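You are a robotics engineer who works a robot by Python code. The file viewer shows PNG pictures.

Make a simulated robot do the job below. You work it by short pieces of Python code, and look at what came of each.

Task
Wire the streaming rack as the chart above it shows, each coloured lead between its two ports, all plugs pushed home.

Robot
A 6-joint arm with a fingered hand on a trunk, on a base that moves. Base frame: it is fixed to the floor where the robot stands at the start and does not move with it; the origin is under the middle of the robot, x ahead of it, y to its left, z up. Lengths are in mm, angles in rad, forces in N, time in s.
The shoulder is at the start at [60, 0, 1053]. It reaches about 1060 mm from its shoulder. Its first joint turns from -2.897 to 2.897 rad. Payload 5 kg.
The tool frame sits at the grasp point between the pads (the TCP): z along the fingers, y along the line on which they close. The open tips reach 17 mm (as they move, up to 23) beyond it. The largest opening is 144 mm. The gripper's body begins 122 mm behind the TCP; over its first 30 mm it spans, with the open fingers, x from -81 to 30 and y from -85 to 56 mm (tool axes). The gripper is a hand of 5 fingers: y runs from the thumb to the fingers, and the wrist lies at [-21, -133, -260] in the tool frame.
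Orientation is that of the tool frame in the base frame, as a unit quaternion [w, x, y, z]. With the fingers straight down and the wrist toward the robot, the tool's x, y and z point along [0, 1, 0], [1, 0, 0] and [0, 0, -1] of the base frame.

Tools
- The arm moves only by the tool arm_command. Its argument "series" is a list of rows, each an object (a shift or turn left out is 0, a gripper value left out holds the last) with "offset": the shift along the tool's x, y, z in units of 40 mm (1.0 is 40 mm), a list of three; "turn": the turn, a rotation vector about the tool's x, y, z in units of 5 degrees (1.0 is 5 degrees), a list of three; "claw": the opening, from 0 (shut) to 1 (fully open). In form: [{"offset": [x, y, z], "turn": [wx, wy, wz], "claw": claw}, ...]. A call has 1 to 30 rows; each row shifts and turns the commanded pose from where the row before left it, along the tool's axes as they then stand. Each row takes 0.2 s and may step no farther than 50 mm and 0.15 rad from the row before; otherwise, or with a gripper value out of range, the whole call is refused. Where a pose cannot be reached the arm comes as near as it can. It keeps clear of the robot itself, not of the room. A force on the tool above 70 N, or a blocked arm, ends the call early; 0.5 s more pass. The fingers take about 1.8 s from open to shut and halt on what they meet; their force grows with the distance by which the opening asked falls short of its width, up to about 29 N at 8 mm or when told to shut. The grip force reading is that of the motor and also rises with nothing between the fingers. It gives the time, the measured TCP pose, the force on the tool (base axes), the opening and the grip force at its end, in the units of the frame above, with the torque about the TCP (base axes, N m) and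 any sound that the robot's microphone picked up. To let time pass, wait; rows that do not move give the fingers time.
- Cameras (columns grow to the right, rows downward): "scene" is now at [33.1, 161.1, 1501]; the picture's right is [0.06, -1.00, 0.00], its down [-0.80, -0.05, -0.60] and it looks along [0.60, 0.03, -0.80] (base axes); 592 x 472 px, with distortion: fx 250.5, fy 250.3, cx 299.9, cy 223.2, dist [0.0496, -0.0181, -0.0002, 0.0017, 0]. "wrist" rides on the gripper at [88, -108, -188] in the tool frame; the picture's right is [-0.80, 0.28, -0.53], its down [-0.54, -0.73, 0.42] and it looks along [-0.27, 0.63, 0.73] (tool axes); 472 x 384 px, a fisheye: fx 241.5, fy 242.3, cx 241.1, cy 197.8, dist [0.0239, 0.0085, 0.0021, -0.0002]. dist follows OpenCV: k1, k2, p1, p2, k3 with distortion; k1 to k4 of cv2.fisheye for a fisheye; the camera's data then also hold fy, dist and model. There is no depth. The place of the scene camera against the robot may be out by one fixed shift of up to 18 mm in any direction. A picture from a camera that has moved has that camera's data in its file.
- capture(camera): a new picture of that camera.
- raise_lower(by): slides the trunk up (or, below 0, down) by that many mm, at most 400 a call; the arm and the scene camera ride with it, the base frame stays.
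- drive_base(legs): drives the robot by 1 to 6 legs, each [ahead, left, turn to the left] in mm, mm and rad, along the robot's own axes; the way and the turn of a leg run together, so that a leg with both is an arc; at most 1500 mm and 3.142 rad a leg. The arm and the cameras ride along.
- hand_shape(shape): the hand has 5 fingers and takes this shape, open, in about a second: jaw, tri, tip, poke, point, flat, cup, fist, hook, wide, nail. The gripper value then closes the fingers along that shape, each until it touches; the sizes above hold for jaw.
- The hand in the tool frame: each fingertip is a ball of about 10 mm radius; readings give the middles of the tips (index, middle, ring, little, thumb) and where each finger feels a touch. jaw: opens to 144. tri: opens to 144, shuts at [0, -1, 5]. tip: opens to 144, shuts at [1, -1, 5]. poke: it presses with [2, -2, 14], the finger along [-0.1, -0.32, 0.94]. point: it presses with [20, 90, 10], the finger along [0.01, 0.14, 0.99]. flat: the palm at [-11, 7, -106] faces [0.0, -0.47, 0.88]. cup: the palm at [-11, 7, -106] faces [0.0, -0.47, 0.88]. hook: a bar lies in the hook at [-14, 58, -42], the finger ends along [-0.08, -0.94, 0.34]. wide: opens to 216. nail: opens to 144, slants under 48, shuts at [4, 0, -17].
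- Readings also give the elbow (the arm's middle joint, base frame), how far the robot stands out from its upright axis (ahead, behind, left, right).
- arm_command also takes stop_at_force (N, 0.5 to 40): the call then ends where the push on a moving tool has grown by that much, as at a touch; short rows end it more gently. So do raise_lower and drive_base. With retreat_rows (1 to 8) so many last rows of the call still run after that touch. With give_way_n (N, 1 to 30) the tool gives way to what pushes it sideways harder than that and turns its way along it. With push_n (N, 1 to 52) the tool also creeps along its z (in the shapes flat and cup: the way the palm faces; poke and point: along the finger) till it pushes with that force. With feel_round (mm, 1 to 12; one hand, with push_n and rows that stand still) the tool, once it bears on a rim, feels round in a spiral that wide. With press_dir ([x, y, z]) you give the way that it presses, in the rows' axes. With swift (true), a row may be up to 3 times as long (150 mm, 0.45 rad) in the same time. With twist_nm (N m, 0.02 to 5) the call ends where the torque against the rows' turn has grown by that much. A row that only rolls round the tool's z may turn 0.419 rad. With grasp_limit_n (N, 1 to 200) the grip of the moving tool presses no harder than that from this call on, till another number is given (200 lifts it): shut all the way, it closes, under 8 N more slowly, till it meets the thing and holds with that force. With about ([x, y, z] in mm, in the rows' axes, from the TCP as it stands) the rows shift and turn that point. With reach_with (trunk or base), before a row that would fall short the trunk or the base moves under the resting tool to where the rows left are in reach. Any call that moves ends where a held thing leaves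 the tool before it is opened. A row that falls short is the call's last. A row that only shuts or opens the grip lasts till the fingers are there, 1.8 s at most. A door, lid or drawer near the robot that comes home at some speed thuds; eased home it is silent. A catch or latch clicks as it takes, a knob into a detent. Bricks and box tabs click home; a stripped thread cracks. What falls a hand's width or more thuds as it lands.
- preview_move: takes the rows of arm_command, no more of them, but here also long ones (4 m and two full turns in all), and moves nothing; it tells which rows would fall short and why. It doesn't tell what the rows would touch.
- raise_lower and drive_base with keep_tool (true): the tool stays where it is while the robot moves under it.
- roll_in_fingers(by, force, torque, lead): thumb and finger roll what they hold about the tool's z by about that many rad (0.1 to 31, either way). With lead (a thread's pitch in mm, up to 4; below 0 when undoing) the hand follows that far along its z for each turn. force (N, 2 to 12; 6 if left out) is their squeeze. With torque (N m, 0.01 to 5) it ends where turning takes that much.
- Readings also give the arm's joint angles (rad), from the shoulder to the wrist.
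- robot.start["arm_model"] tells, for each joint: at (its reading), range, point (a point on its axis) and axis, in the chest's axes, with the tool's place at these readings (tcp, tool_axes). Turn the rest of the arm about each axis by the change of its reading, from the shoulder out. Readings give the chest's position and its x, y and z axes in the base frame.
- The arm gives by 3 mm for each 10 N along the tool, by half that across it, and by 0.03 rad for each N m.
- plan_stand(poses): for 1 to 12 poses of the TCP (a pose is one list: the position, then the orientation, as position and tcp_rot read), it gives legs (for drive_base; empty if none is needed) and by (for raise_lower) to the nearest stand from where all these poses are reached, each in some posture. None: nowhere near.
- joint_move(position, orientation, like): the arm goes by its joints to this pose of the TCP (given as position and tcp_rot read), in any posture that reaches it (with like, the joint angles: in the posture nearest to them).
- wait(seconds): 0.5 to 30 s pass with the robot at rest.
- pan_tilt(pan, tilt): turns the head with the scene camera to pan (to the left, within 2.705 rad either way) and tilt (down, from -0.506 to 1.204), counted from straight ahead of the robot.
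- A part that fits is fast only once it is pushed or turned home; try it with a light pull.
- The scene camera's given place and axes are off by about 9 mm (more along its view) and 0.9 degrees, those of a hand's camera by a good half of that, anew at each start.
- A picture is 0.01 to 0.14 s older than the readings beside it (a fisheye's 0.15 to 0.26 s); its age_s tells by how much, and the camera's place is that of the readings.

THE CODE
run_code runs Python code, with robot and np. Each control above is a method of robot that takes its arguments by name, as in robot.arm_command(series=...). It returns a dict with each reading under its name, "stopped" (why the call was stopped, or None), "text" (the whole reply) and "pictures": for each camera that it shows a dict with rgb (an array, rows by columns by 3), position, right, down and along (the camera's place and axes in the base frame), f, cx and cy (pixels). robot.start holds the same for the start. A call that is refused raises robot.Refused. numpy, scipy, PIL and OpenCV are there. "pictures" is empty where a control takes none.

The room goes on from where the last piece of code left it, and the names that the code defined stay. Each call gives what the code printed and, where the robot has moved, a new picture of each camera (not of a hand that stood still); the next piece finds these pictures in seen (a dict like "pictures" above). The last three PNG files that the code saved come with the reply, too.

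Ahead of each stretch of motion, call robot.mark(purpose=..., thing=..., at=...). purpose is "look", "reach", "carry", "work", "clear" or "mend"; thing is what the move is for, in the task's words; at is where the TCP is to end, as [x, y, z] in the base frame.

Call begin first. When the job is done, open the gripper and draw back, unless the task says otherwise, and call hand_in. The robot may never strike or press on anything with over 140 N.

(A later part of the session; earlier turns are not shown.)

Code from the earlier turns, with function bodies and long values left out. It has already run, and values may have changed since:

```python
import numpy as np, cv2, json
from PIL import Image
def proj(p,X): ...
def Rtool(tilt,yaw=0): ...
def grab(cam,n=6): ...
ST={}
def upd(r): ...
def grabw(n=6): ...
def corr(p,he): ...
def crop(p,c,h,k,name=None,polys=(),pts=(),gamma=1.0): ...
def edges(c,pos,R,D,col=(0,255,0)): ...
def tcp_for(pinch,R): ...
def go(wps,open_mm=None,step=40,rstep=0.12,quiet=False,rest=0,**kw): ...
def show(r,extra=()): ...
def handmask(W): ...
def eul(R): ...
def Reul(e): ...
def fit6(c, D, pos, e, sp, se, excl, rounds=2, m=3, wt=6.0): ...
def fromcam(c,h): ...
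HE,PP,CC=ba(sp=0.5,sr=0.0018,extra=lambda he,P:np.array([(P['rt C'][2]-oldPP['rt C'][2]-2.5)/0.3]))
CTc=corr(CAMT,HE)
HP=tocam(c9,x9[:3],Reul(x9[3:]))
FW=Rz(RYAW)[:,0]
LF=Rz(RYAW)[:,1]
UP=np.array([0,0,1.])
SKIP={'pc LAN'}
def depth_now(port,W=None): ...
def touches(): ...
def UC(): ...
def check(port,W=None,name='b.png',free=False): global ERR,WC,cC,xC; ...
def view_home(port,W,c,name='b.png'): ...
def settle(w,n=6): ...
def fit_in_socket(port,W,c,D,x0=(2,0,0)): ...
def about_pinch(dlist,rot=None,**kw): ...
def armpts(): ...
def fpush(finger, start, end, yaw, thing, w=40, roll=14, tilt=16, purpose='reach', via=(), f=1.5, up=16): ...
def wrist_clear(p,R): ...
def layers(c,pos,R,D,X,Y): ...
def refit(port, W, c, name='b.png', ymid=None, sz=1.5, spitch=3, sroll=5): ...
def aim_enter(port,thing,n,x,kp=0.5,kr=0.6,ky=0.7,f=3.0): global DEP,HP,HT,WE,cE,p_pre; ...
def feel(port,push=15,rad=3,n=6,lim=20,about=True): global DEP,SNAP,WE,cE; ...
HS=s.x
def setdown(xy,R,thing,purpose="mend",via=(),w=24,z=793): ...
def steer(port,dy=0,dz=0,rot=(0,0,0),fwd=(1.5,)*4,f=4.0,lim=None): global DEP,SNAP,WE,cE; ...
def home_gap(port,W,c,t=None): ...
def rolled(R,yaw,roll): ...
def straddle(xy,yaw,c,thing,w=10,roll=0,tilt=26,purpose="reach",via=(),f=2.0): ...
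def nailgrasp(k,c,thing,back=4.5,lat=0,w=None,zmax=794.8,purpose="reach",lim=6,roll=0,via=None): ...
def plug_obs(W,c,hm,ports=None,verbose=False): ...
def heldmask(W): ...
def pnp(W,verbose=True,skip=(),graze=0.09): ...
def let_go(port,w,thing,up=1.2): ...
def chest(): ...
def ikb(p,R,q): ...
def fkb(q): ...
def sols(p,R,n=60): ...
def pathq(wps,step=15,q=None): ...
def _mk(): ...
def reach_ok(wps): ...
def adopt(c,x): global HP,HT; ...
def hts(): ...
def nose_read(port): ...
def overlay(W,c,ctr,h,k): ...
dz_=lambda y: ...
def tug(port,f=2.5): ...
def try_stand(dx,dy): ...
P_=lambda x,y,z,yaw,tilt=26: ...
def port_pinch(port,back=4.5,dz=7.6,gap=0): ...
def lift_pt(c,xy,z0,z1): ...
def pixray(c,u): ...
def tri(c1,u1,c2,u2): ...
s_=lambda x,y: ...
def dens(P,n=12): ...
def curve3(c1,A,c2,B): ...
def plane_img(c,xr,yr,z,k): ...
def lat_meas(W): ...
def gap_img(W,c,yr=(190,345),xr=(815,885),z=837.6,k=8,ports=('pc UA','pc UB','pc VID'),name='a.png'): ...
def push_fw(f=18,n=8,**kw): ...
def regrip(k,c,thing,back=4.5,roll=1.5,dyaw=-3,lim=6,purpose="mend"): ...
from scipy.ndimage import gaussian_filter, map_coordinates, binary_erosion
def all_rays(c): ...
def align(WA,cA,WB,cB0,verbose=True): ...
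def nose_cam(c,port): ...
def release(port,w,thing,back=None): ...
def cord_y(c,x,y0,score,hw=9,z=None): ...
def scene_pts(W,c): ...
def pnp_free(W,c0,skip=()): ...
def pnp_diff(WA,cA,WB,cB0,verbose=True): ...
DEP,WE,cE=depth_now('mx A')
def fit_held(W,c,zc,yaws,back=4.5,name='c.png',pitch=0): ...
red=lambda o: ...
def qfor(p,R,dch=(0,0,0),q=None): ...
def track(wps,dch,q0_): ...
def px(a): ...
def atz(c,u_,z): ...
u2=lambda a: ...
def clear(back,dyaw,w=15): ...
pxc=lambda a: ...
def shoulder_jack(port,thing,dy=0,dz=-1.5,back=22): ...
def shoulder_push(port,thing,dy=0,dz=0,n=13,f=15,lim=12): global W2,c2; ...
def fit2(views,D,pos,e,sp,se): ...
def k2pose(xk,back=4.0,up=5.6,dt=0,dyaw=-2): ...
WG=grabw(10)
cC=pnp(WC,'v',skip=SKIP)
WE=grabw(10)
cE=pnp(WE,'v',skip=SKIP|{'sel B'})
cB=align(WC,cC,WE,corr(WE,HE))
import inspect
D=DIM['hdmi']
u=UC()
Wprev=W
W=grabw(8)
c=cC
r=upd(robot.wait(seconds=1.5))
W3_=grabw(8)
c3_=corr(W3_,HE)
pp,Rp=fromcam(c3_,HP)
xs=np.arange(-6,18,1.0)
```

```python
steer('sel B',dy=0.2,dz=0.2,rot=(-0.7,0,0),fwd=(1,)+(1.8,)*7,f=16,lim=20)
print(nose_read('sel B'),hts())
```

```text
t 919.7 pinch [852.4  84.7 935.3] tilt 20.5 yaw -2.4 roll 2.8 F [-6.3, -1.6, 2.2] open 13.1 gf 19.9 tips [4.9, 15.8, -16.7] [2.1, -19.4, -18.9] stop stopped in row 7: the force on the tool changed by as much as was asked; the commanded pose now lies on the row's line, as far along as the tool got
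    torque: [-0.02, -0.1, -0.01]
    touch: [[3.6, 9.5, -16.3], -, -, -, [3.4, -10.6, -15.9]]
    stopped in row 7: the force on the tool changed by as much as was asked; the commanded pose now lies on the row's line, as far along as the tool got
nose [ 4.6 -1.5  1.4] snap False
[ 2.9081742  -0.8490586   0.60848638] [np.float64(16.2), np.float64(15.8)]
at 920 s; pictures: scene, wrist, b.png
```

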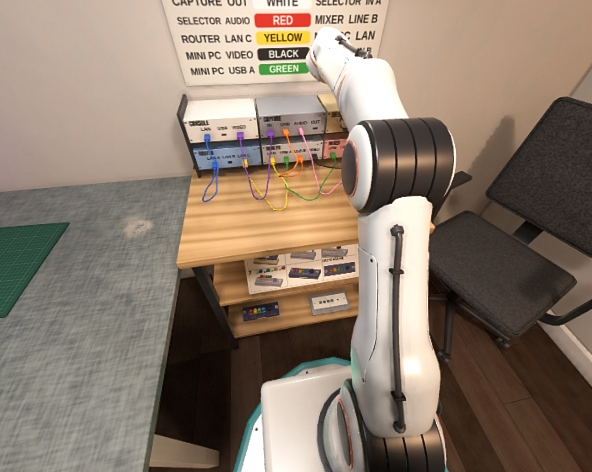

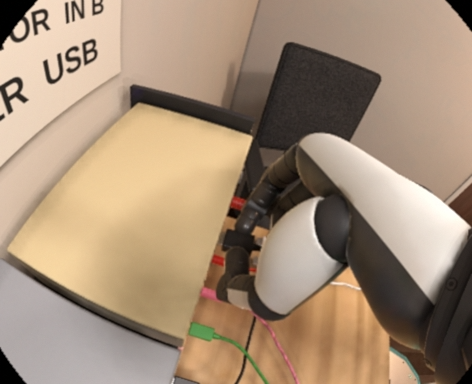

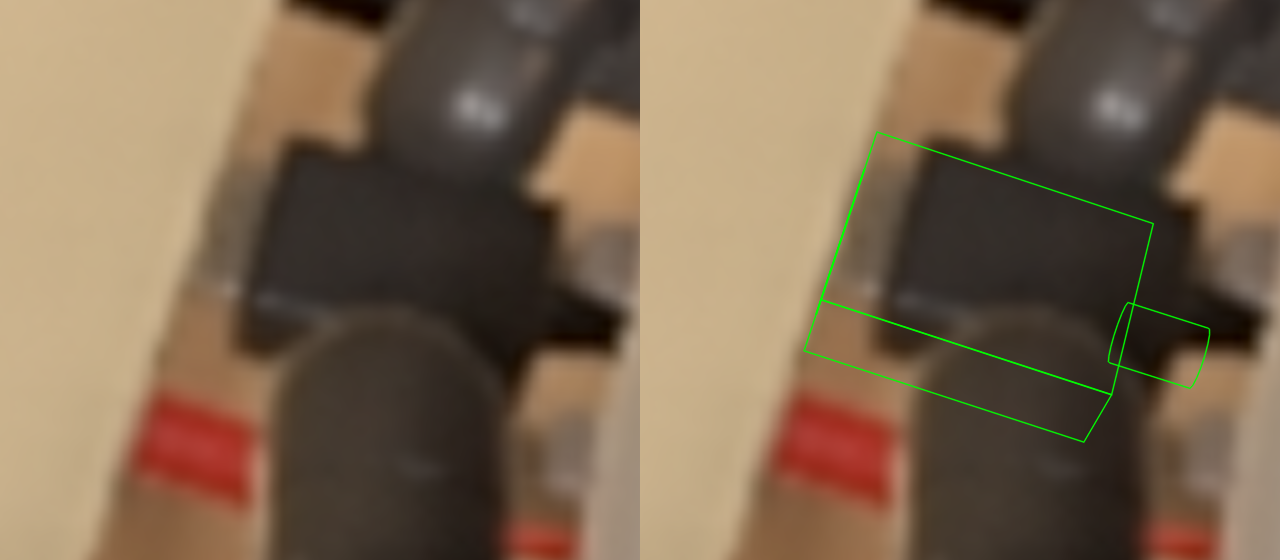

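```python
W4_=grabw(8);c4_=corr(W4_,HE)
print('cam behind face',(PP['sel B']-c4_['position'])@FW,c4_['position'])
pp,Rp=fromcam(c4_,HP);print('rigid',pp.round(1),eul(Rp).round(1))
xs=np.arange(-6,18,1.0)
pts=np.array([[pp+Rp@np.array([D['L']/2+x,y+1,D['h']/2]) for y in np.linspace(-4,4,9)] for x in xs])
uu=proj(c4_,pts.reshape(-1,3));im=W4_['rgbf'].astype(float)
v=np.array([map_coordinates(im[:,:,k],[uu[:,1],uu[:,0]],order=3) for k in range(3)]).reshape(3,len(xs),9).mean(2);print(v.mean(0).round().astype(int))
Image.fromarray(np.hstack([crop(q,u-[0,0],(26,26),11,gamma=.5) for q in (WG,W3_,W4_)])).save('a.png')
print(ST['r']['text'])
```

```text
cam behind face 0.5576352804456137 [ 872.34480092  202.66082563 1123.47996034]
rigid [857.   84.9 930.3] [ 0.6 -2.1 -2. ]
[ 29  29  29  27  27  42  60  66  67  73  99 134 148 146 145 146 146 147 147 147 148 148 148 149]
time: 919.7
position: [855.6, 83.4, 918.1]
tcp_rot: [0.028, 0.984, -0.016, 0.177]
contact_force: [-6.3, -1.6, 2.2]
torque: [-0.02, -0.1, -0.01]
opening: 13.1
grasp_force: 19.9
shape: nail
fingertips: [[4.9, 15.8, -16.7], [-12.1, -3.0, -83.5], [-36.4, -6.5, -92.4], [-52.2, -8.5, -100.2], [2.1, -19.4, -18.9]]
touch: [[3.6, 9.5, -16.3], -, -, -, [3.4, -10.6, -15.9]]
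joint angles: [0.073, 0.497, 0.0, 1.138, -1.152, 1.449, 1.398]
elbow: [339.9, 258.1, 1136.7]
joints allow a turn about the tool's z of: [0.524, -1.047]
trunk travel left (down, up): [-253.0, 337.0]
robot x, y, heading: [76.5, 273.3, 0.001]
stands out: [811.0, 319.0, 319.0, 319.0]
chest position: [78.8, 273.8, 842.8]
chest axes: [[1.0, 0.0047, -0.0009], [-0.0047, 1.0, -0.0002], [0.0009, 0.0002, 1.0]]
head pan, tilt: [-0.178, 0.798]
stopped in row 7: the force on the tool changed by as much as was asked; the commanded pose now lies on the row's line, as far along as the tool got
at 920 s; pictures: a.png
```

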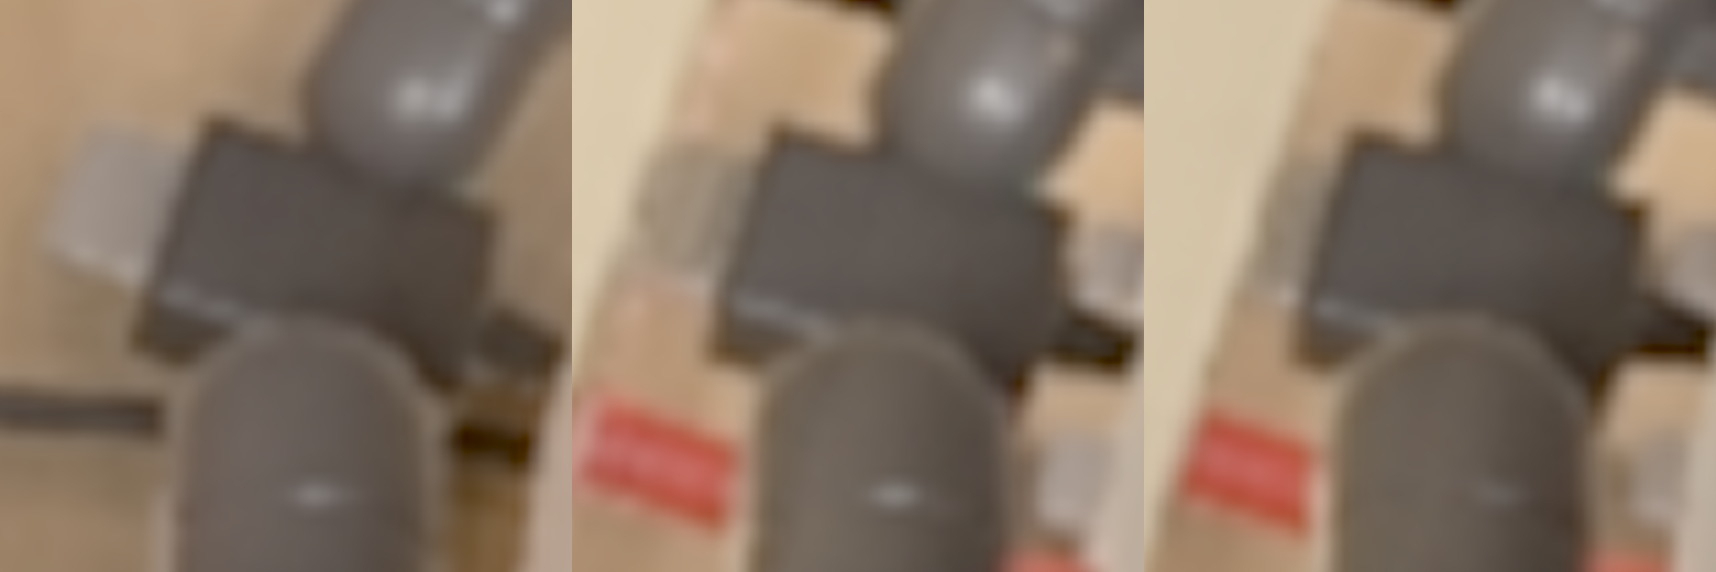

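```python
Dv={**D,'l':4.5}
for q,cq,nm,Dq in ((WG,c4_,'WG',D),(W3_,c4_,'W3',{**D,'l':7.5}),(W4_,c4_,'W4',Dv)):
    cc=dict(cq);cc['rgb']=q['rgb'];cc['rgbf']=q.get('rgbf',q['rgb'])
    for p0 in (-2,-8):
        x,e,_=fit6(cc,Dq,pp+[-.5,.5,0],[1.5,p0,-2],[3,3,.1],[5,12,2],handmask(q),rounds=3)
        print(nm,p0,x.round(1),round(e,2))
Image.fromarray(np.hstack([crop(W4_,u,(26,26),11,gamma=.5),crop(W4_,u,(26,26),11,gamma=.5,polys=edges(c4_,x[:3],Reul(x[3:]),Dv))])).save('a.png')
```

```text
WG -2 [857.1  84.7 930.3   1.1   0.   -3.7] 3.07
WG -8 [857.   84.7 930.3   0.5  -1.2  -3.5] 3.05
W3 -2 [857.   85.  930.3   1.8  -1.9   0.1] 4.44
W3 -8 [857.   85.  930.3   1.9  -1.7   0.1] 4.45
W4 -2 [856.1  84.6 930.3   3.1  -3.4  -0.3] 4.22
W4 -8 [856.1  84.6 930.3   3.1  -3.5  -0.3] 4.22
at 920 s; pictures: a.png
```

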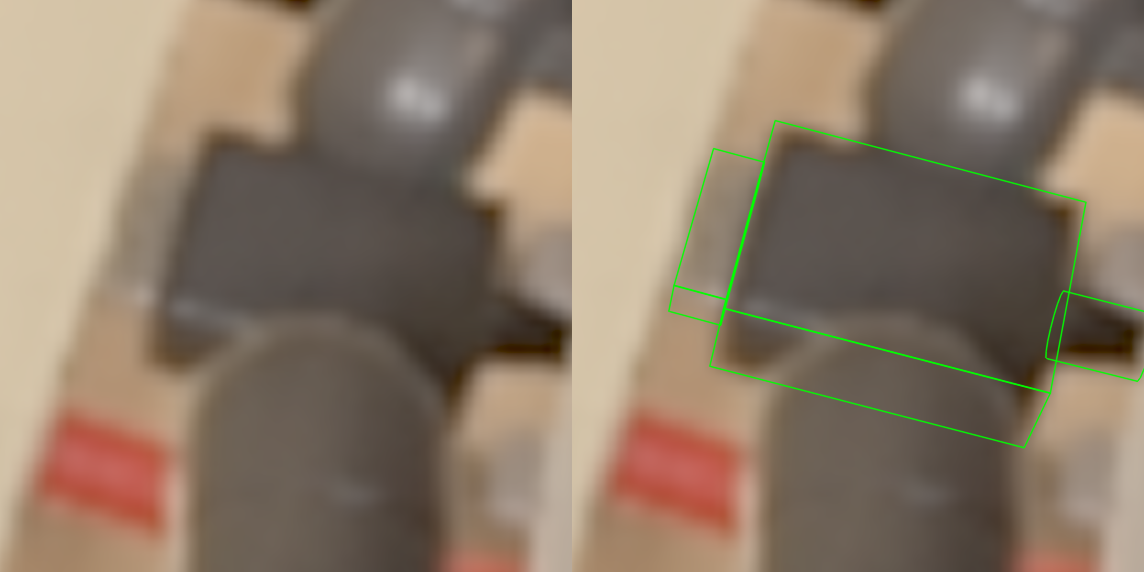

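```python
steer('sel B',dy=1.0,dz=-1.3,rot=(0,1.0,0),fwd=(-1.2,-0.01,0.8)+(1.6,)*7,f=13)
print(nose_read('sel B'),hts())
```

```text
t 921.9 pinch [854.2  84.6 935.8] tilt 21.7 yaw -3.0 roll 2.8 F [-7.2, 0.2, 3.3] open 13.0 gf 19.6 tips [4.9, 15.8, -16.7] [2.1, -19.4, -18.9] stop stopped in row 8: the force on the tool changed by as much as was asked; the commanded pose now lies on the row's line, as far along as the tool got
    torque: [-0.09, -0.09, -0.04]
    touch: [[3.5, 9.3, -16.0], -, -, -, [2.8, -10.9, -16.1]]
    stopped in row 8: the force on the tool changed by as much as was asked; the commanded pose now lies on the row's line, as far along as the tool got
nose [ 5.3 -1.2  1.2] snap False
[ 4.79130603 -1.19685485  1.56988139] [np.float64(15.9), np.float64(15.7)]
at 922 s; pictures: scene, wrist, b.png
```

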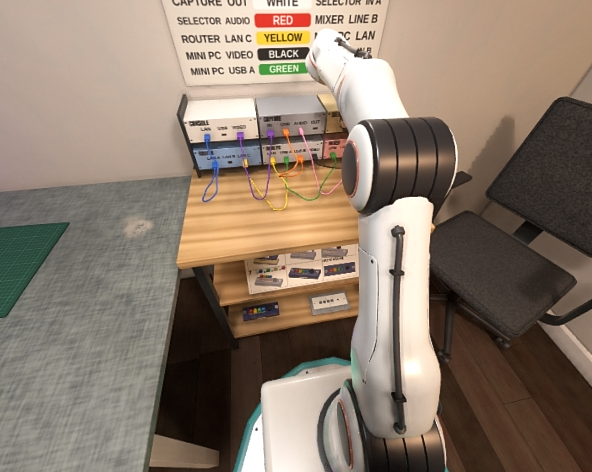

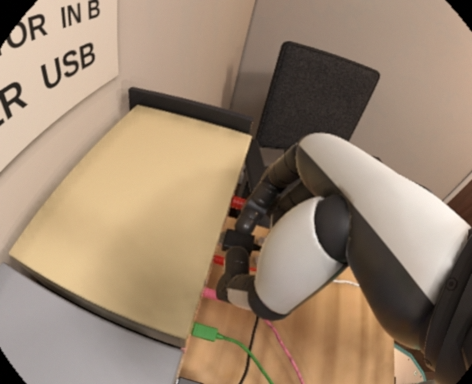

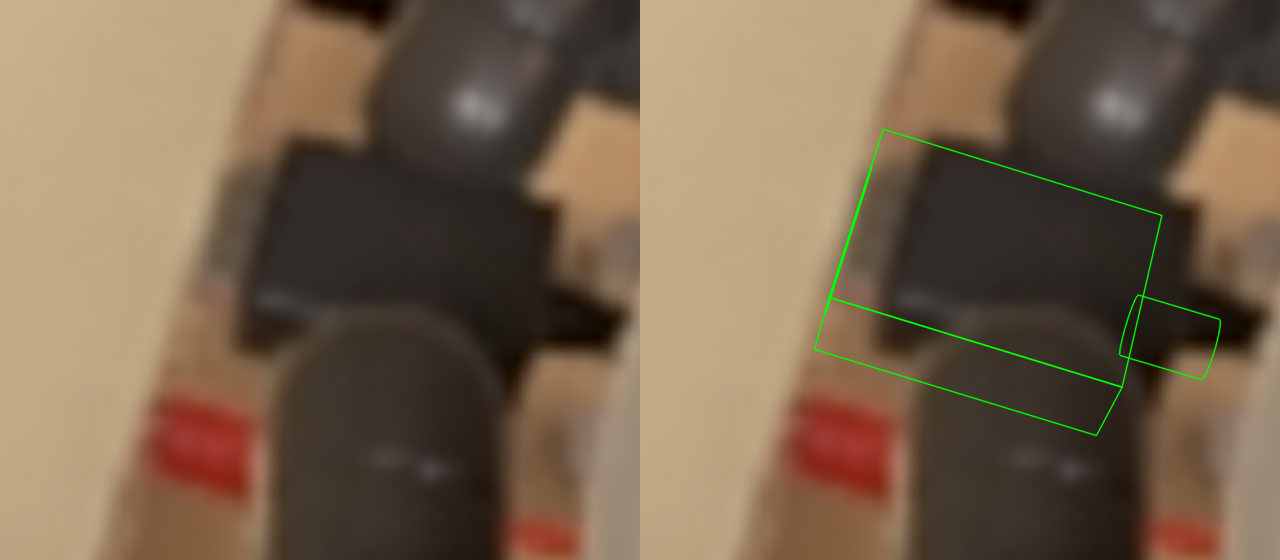

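```python
def pushon(port,shifts,f=17,**kw):
    global DEP,WE,cE,SNAP
    R=ST['R'];rows=[{'offset':(R.T@(LF*a+UP*b)/40).tolist()} if (a or b) else {} for a,b in shifts]
    r=upd(robot.arm_command(series=rows,push_n=f,press_dir=(R.T@FW).tolist(),**kw));show(r,('torque',))
    SNAP=any(l.startswith('heard') and ('snap' in l or 'click' in l) for l in r['text'].split('\n'))
    DEP,WE,cE=depth_now(port);print('nose',DEP.round(1),nose_read(port).round(1),'snap',SNAP);view_home(port,WE,cE)
pushon('sel B',[(0.5,-0.4),(0.5,-0.4),(0.4,-0.2)]+[(0,0)]*5,f=17)
print(hts())
```

```text
t 923.7 pinch [858.1  85.2 933.8] tilt 21.4 yaw -3.0 roll 3.0 F [-12.8, -0.1, 4.5] open 13.1 gf 20.1 tips [4.9, 15.8, -16.7] [3.2, -19.0, -18.3] stop None
    mean force: [-12.48, -1.07, 4.47]
    torque: [-0.15, -0.17, -0.12]
    touch: [[3.6, 9.0, -16.0], -, -, -, [3.1, -9.8, -17.0]]
    heard: snap
nose [8.7 0.8 1.8] [ 8.7 -0.8 -0.5] snap True
[np.float64(16.0), np.float64(16.6)]
at 924 s; pictures: scene, wrist, b.png
```

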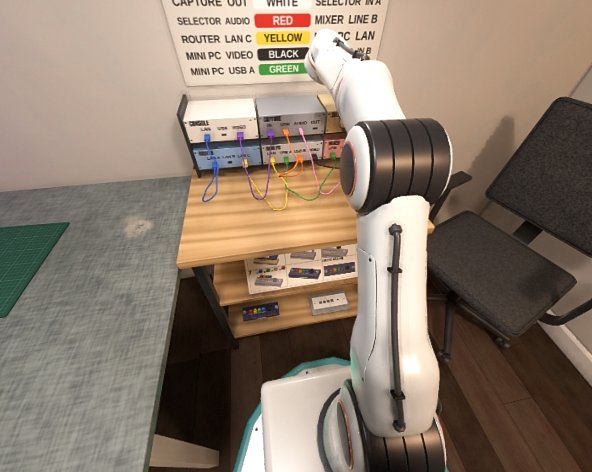

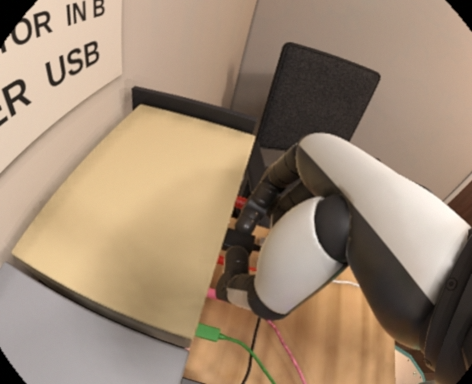

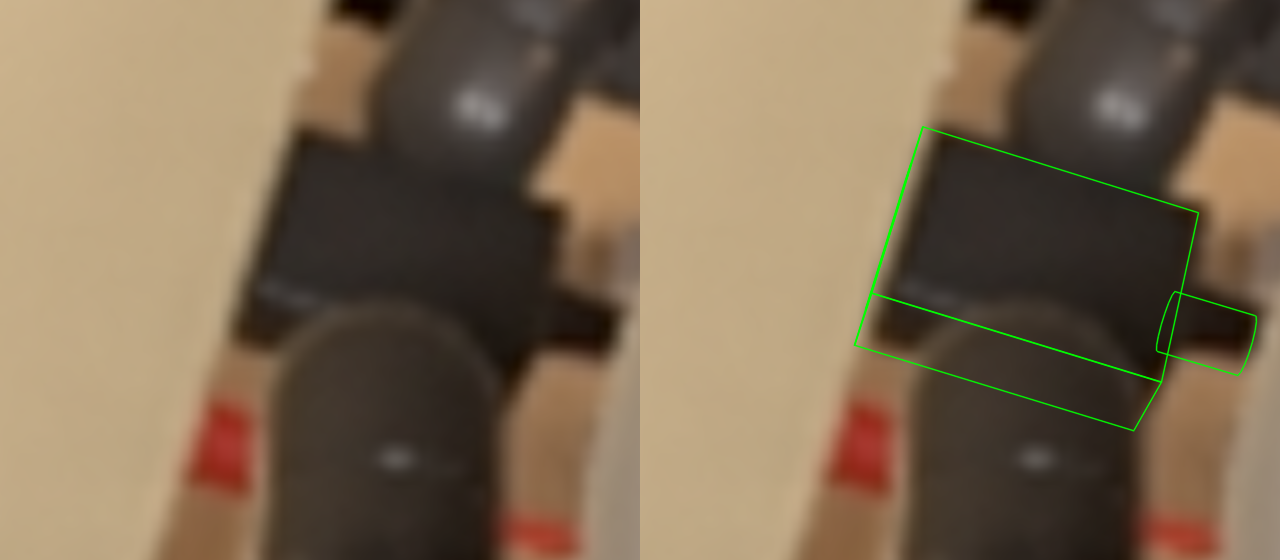

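```python
pushon('sel B',[(0,0.2),(0,0.2),(0,0),(0,0),(0,0)],f=17)
```

```text
t 924.9 pinch [858.   85.2 934.8] tilt 21.3 yaw -3.0 roll 2.9 F [-15.7, -0.5, 2.8] open 13.1 gf 19.5 tips [4.9, 15.8, -16.7] [1.7, -18.7, -17.9] stop None
    mean force: [-15.9, -0.85, 3.3]
    torque: [-0.12, -0.22, -0.11]
    touch: [[4.7, 9.4, -14.7], -, -, -, [1.9, -10.5, -15.8]]
nose [9.7 0.  0.5] [ 8.6 -0.8  0.4] snap False
at 925 s; pictures: scene, wrist, b.png
```

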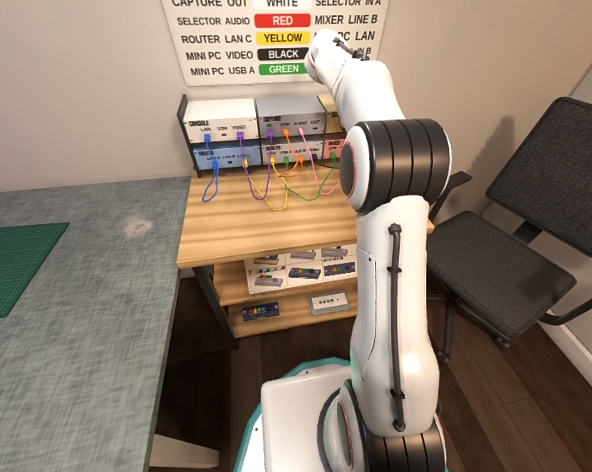

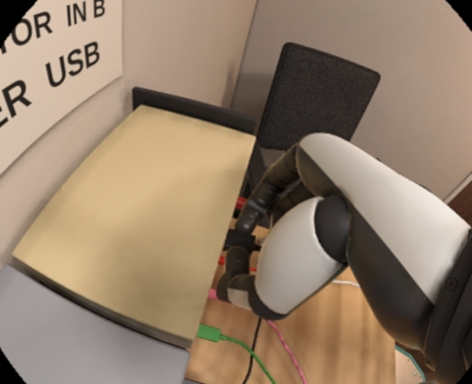

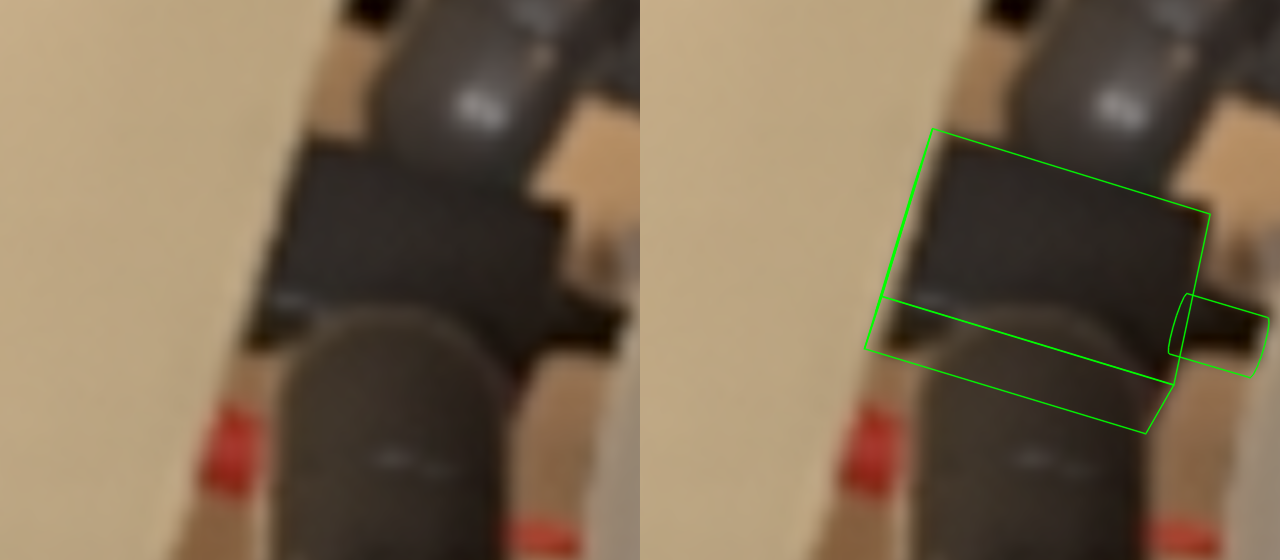

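```python
thing="black lead's plug in sel B"
wps=release('sel B',23,thing)
R1=Rtool(23,0)
wps+=[(tcp_for(np.array([835,110,985.]),R1),R1),(tcp_for(np.array([815,165,990.]),R1),R1)]
print(reach_ok(wps))
go(wps,grasp_limit_n=10,step=20)
W=grabw(8);c=pnp(W,'v',skip=SKIP)
Image.fromarray(np.clip(cv2.resize(W['rgbf'],None,fx=3,fy=3,interpolation=cv2.INTER_CUBIC),0,255).astype(np.uint8)).save('a.png')
```

```text
t 926.5 pinch [857.4  87.9 936.1] tilt 21.1 yaw -2.7 roll 3.0 F [0.6, 2.0, 2.7] open 21.3 gf 0.2 tips [4.7, 20.3, -15.9] [2.8, -23.0, -17.9] stop None
    mean force: [-1.19, 1.57, 2.42]
    touch: [[1.1, 48.6, -13.4], -, -, -, -]
ik err 0.0 margins [2.8  1.57 1.08 1.7  1.35 1.59] end [-0.04  0.33  0.    1.25 -1.14  1.52  1.41]
True
t 928.5 pinch [812.6 165.3 988.2] tilt 23.4 yaw 0.3 roll 0.1 F [-0.1, -0.3, 0.1] open 23.8 gf 0.0 tips [3.1, 22.6, -15.5] [2.8, -23.0, -17.9] stop None
   pc VID [1.69 2.17] rms 8.0
   pc UB [1.47 1.89] rms 11.5
   mx A [1.51 0.86] rms 4.0
   cap AUD [1.64 2.68] rms 6.1
   mx USB [1.66 2.07] rms 5.3
   mx B [1.45 1.18] rms 5.7
   sel AUD [1.69 0.69] rms 9.3
   sel B [1.51 1.37] rms 8.9
[('sel A', [1.6, 0.5], np.float64(0.19)), ('s mx L1', [-2.2, 1.1], np.float64(0.15)), ('pc VID', [1.7, 2.2], None), ('pc UB', [1.5, 1.9], None), ('mx A', [1.5, 0.9], None), ('cap AUD', [1.6, 2.7], None), ('mx USB', [1.7, 2.1], None), ('mx B', [1.4, 1.2], None), ('sel AUD', [1.7, 0.7], None), ('sel B', [1.5, 1.4], None)]
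pnp n 8 shift px [1.55 1.28] d [-1.6 -0.5  1.5] [ 3.  -2.4  1.6] rms 0.33
at 929 s; pictures: scene, wrist, a.png
```

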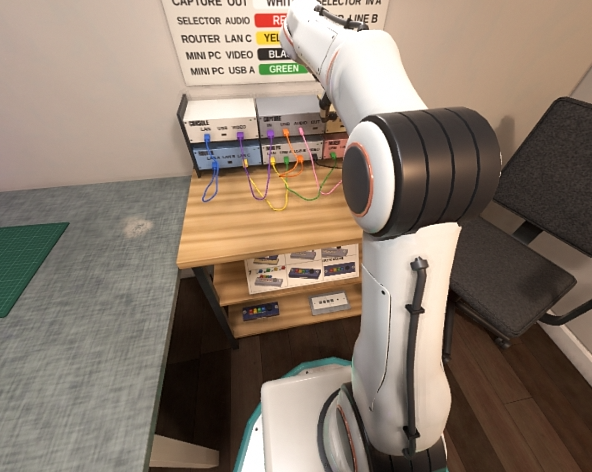

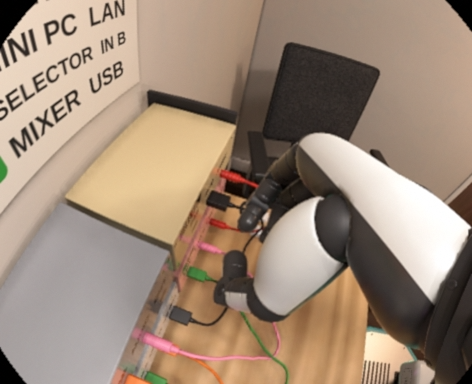

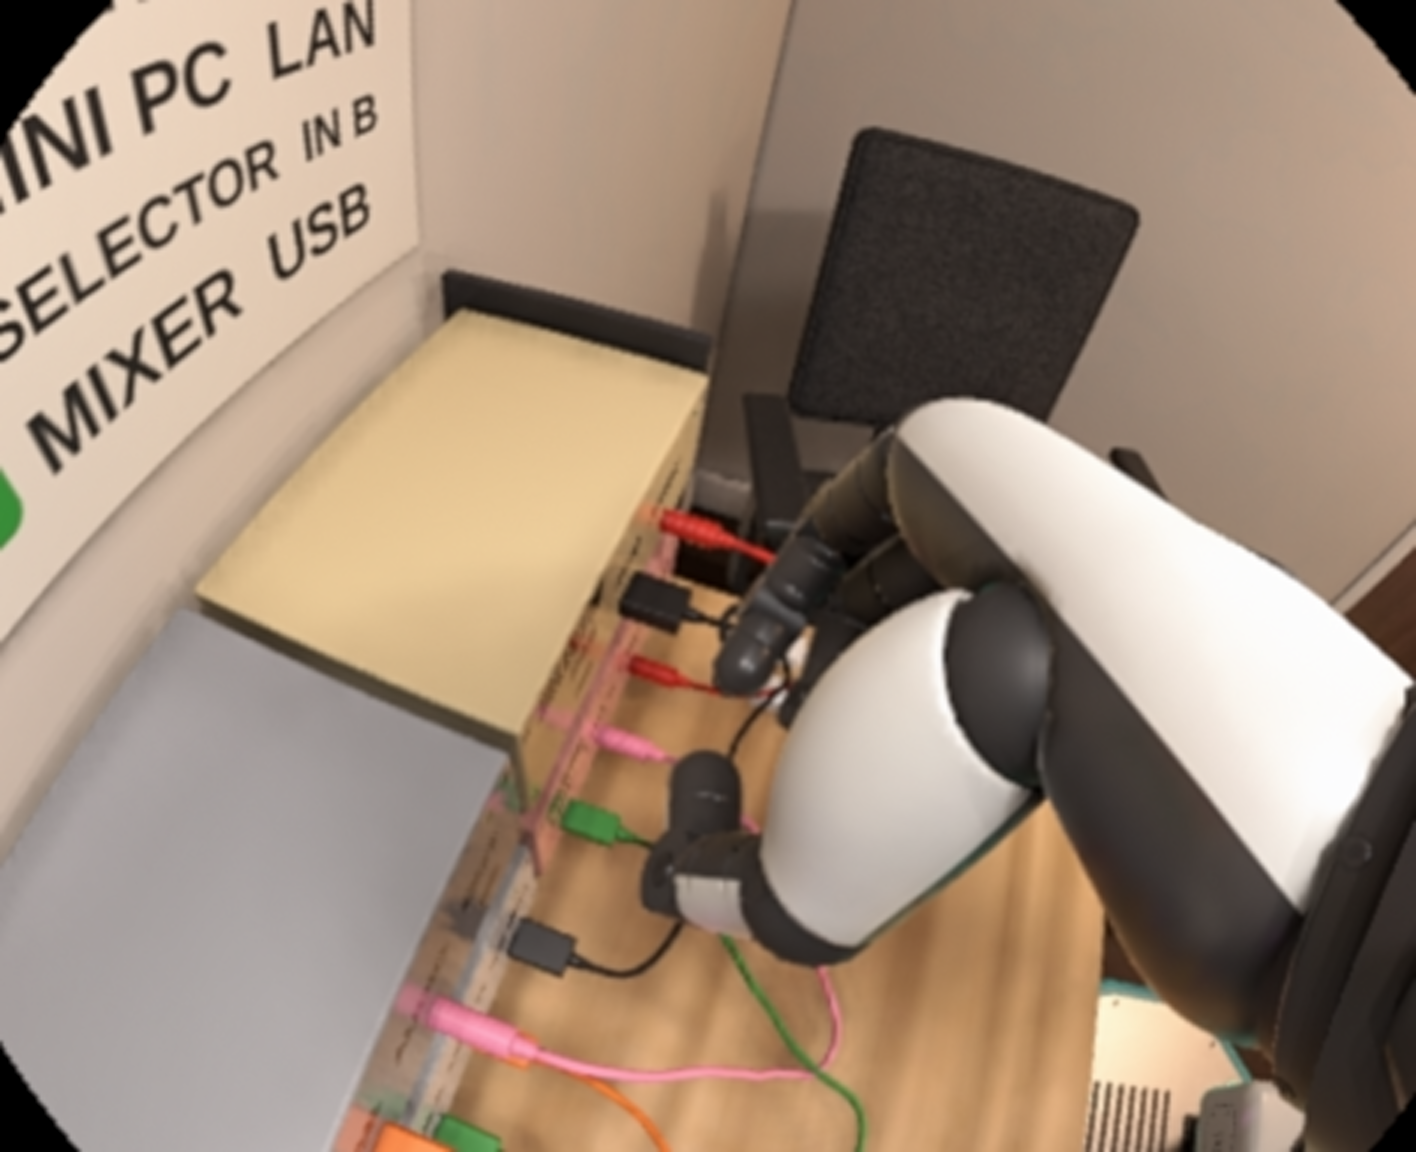

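```python
W=grabw(12);c=pnp(W,False,skip=SKIP)
for p in ('pc VID','mx USB','sel B','mx A','mx B','cap AUD','sel AUD'):
    print(p,home_gap(p,W,c))
ims=[]
for p in ('pc VID','mx USB','sel B'):
    u=proj(c,PP[p]-FW*10);ims.append(crop(W,u,(20,18),14,gamma=.8))
Image.fromarray(np.hstack(ims)).save('a.png')
```

```text
pc VID (0.8, 7.5)
mx USB (0.7, 5.3)
sel B (-0.1, 8.3)
mx A (-0.0, 3.6)
mx B (-0.1, 5.3)
cap AUD (-0.2, 5.8)
sel AUD (0.0, 8.9)
at 929 s; pictures: a.png
```

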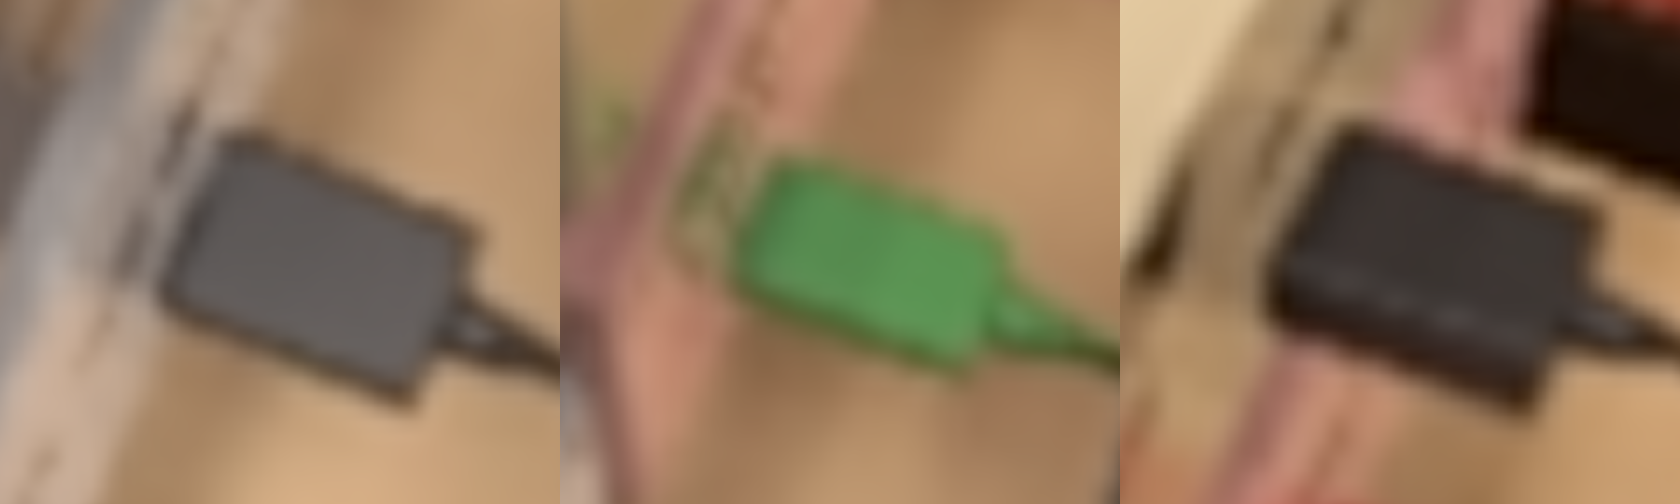

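```python
robot.mark(purpose="reach",thing="black lead's plug in pc VID",at=[833,213,840])
r=upd(robot.hand_shape(shape='poke'));print(r['text'])
W=grabw(4)
Image.fromarray(np.clip(cv2.resize(W['rgbf'],None,fx=2.5,fy=2.5,interpolation=cv2.INTER_CUBIC),0,255).astype(np.uint8)).save('a.png')
```

```text
time: 930.1
position: [816.5, 164.9, 971.4]
tcp_rot: [-0.002, 0.979, 0.004, 0.202]
contact_force: [-0.8, 0.2, 0.9]
torque: [-0.01, 0.0, 0.0]
opening: 0.0
grasp_force: 0.0
shape: poke
fingertips: [[2.6, 8.4, 7.1], [-11.9, -4.8, -64.0], [-35.2, -10.8, -70.2], [-52.6, -13.5, -82.0], [14.2, -1.0, -55.8]]
joint angles: [-0.033, 0.309, 0.0, 1.274, -1.129, 1.494, 1.424]
elbow: [279.6, 281.1, 1168.0]
trunk travel left (down, up): [-253.0, 337.0]
robot x, y, heading: [76.3, 273.3, 0.001]
stands out: [757.0, 319.0, 319.0, 319.0]
chest position: [77.5, 274.7, 844.0]
chest axes: [[1.0, 0.0046, -0.0012], [-0.0046, 1.0, -0.0004], [0.0012, 0.0004, 1.0]]
head pan, tilt: [-0.178, 0.798]
at 930 s; pictures: scene, wrist, a.png
```

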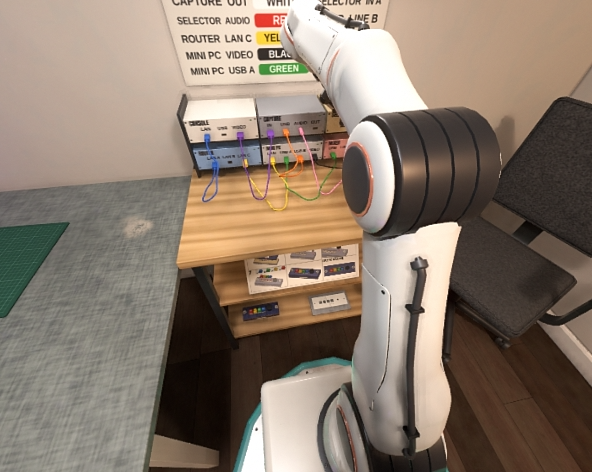

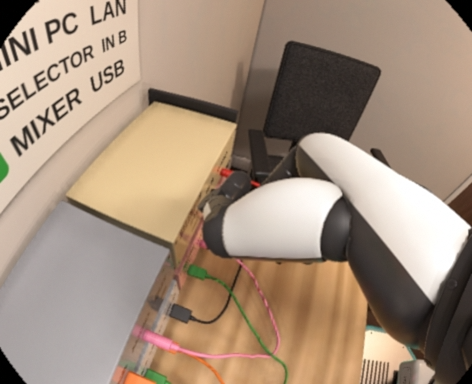

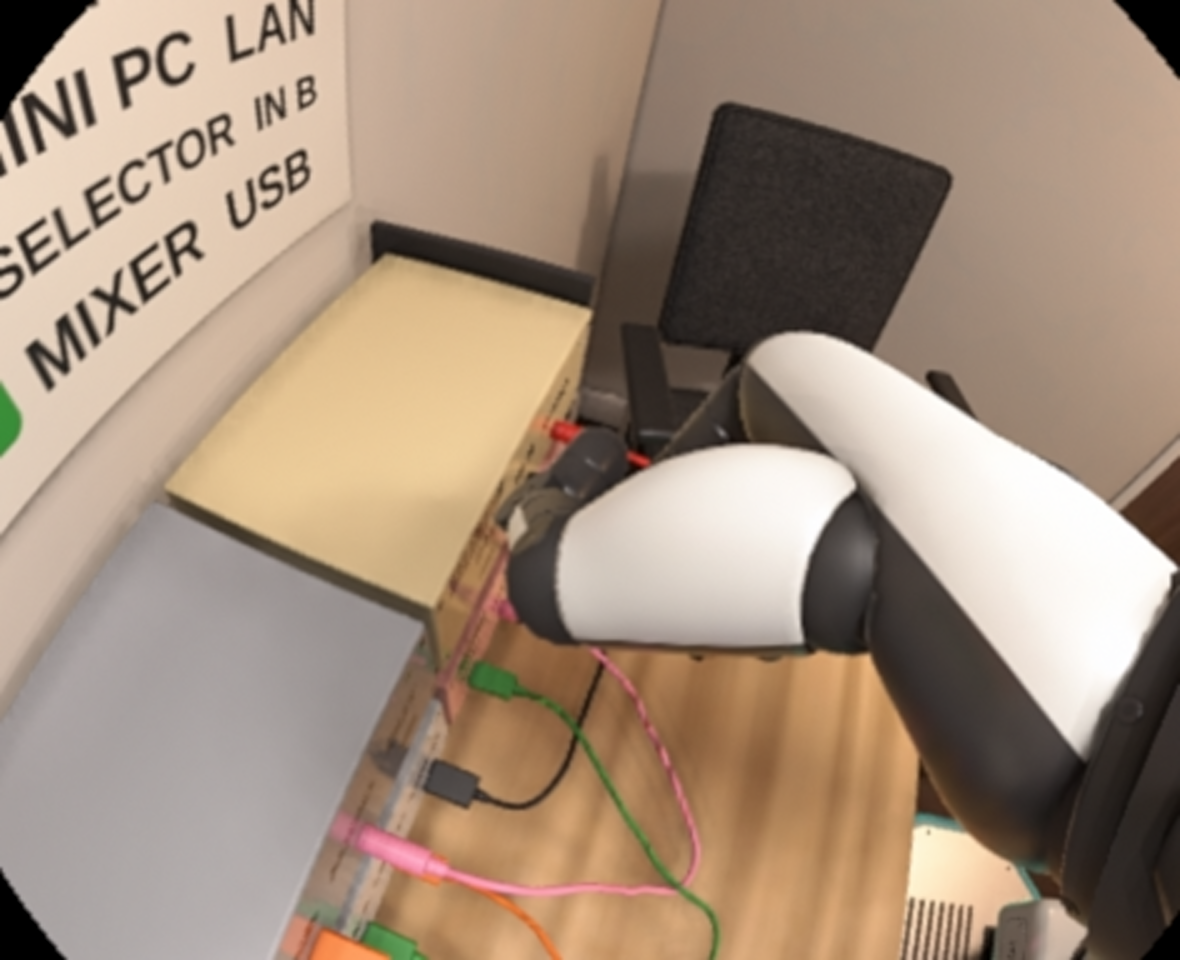

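```python
r=upd(robot.wait(seconds=0.5));print(r['fingertips'],r['opening'])
print([proj(CTc,np.array(t)).round(0) for t in r['fingertips']])
W=grabw(4);c=corr(W,HE+np.array([-1.6,-.5,1.5,.003,-.0024,.0016]))
S=grab('scene',8) if 'cam' in inspect.signature(grab).parameters or True else None
Image.fromarray(crop(S,(330,100),(60,60),8)).save('b.png')
Image.fromarray(crop(W,(260,220),(90,70),6,gamma=.7,pts=[proj(CTc,np.array(t)) for t in r['fingertips']])).save('a.png')
```

```text
[[3.3, 3.2, 5.1], [-12.3, -5.3, -67.6], [-34.1, -9.5, -77.8], [-53.3, -12.6, -87.2], [10.2, -3.7, -58.4]] 0.0
[array([230., 244.]), array([290., 236.]), array([318., 250.]), array([342., 261.]), array([262., 224.])]
at 931 s; pictures: scene, wrist, b.png, a.png
```

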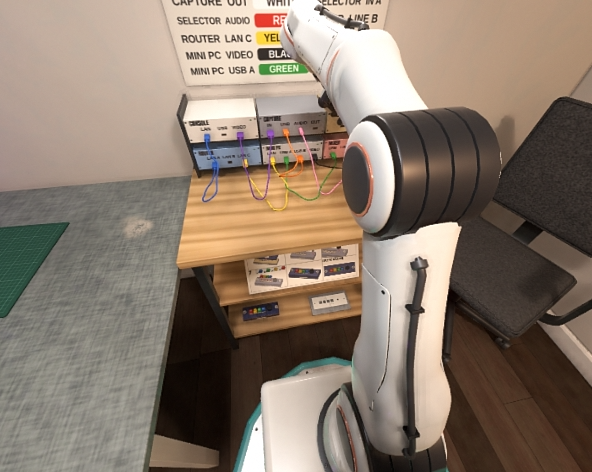

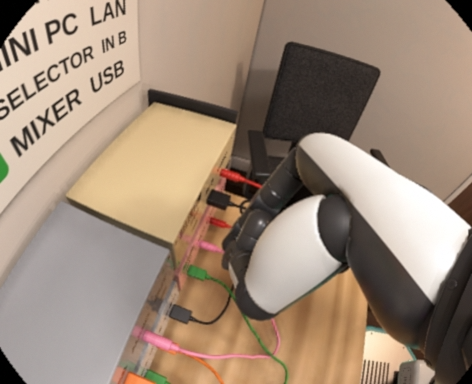

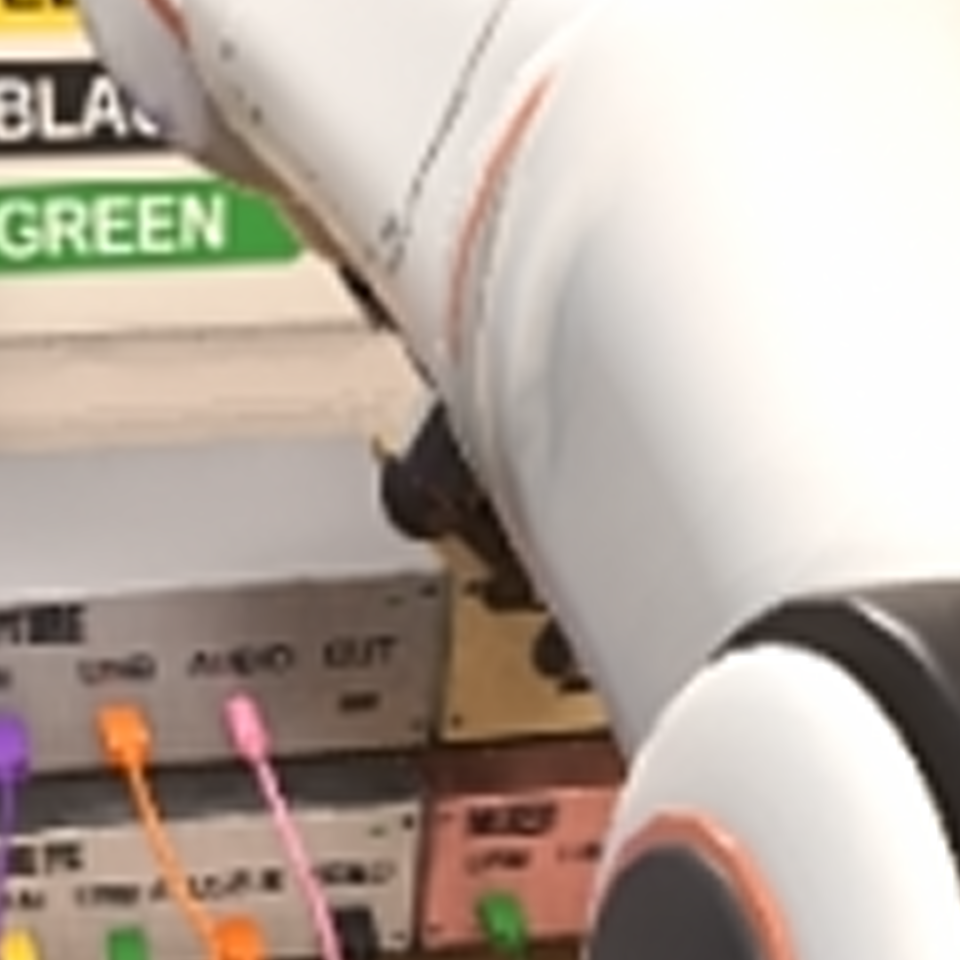

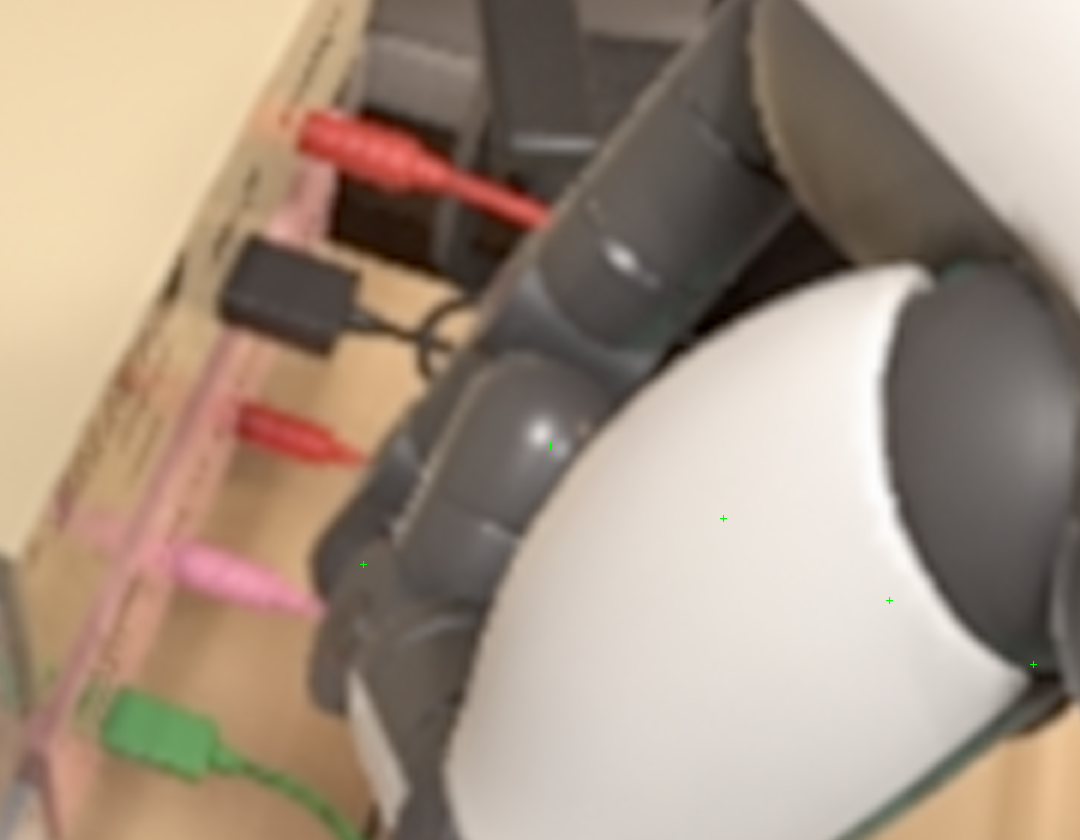

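```python
S=grab('scene',12);cS=corr(S,HS)
pts=[PP[k] for k in PP if not k.startswith(('s ','le'))]
Image.fromarray(crop(S,(275,165),(80,55),9,pts=[proj(cS,p) for p in pts])).save('a.png')
Image.fromarray(crop(W,(215,320),(100,64),7,pts=[proj(c,p) for p in pts])).save('b.png')
print({k:v.round(1).tolist() for k,v in PP.items()})
```

```text
{'sel A': [874.2, 134.0, 928.3], 'sel B': [875.2, 86.2, 928.4], 'sel AUD': [876.1, 38.2, 928.5], 'cap OUT': [872.5, 224.8, 928.1], 'cap AUD': [871.5, 272.7, 928.0], 'cap USB': [870.6, 320.6, 927.9], 'mx USB': [873.9, 157.7, 833.5], 'mx A': [874.8, 109.9, 833.5], 'mx B': [875.8, 62.0, 833.6], 'mx PH': [876.8, 14.5, 833.8], 'pc VID': [872.6, 224.8, 833.3], 'pc UB': [871.6, 272.5, 833.2], 'pc UA': [870.6, 320.5, 833.2], 'pc LAN': [869.6, 368.4, 833.1], 's sel TL': [873.6, 183.3, 969.7], 's sel BL': [873.5, 183.4, 916.8], 'led cap': [873.0, 212.8, 966.8], 'cap IN': [869.8, 368.5, 927.7], 'con VID': [868.0, 459.3, 927.5], 'rt C': [867.9, 459.2, 832.8], 'rt B': [866.9, 507.1, 832.8], 'rt A': [866.0, 554.9, 832.6], 's cap TL': [869.5, 393.8, 969.2], 's cap BL': [869.5, 393.7, 916.1], 's con TR': [869.2, 410.0, 969.1], 's con BR': [869.2, 409.9, 916.1], 'led con': [868.9, 423.2, 966.3], 'con USB': [867.0, 507.1, 927.4], 'con LAN': [866.0, 555.0, 927.4], 's con L0': [865.3, 604.1, 968.8], 's con L1': [865.3, 604.1, 915.8], 's rt L0': [865.3, 604.1, 874.1], 's rt L1': [865.3, 604.1, 821.1], 's rt R0': [869.2, 410.0, 874.4], 's rt R1': [869.2, 410.0, 821.4], 's pc L0': [869.5, 393.7, 874.4], 's pc L1': [869.5, 393.7, 821.4], 's pc R0': [873.3, 199.4, 874.7], 's pc R1': [873.3, 199.4, 821.7], 's cap R0': [873.3, 199.4, 969.4], 's cap R1': [873.3, 199.4, 916.4], 's mx L0': [873.6, 183.3, 874.7], 's mx L1': [873.6, 183.3, 821.7], 's sel R0': [877.5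, -10.9, 969.7], 's sel R1': [877.5, -10.9, 916.7], 's mx R0': [877.5, -10.9, 875.0], 's mx R1': [877.5, -10.9, 822.0]}
at 931 s; pictures: a.png, b.png
```

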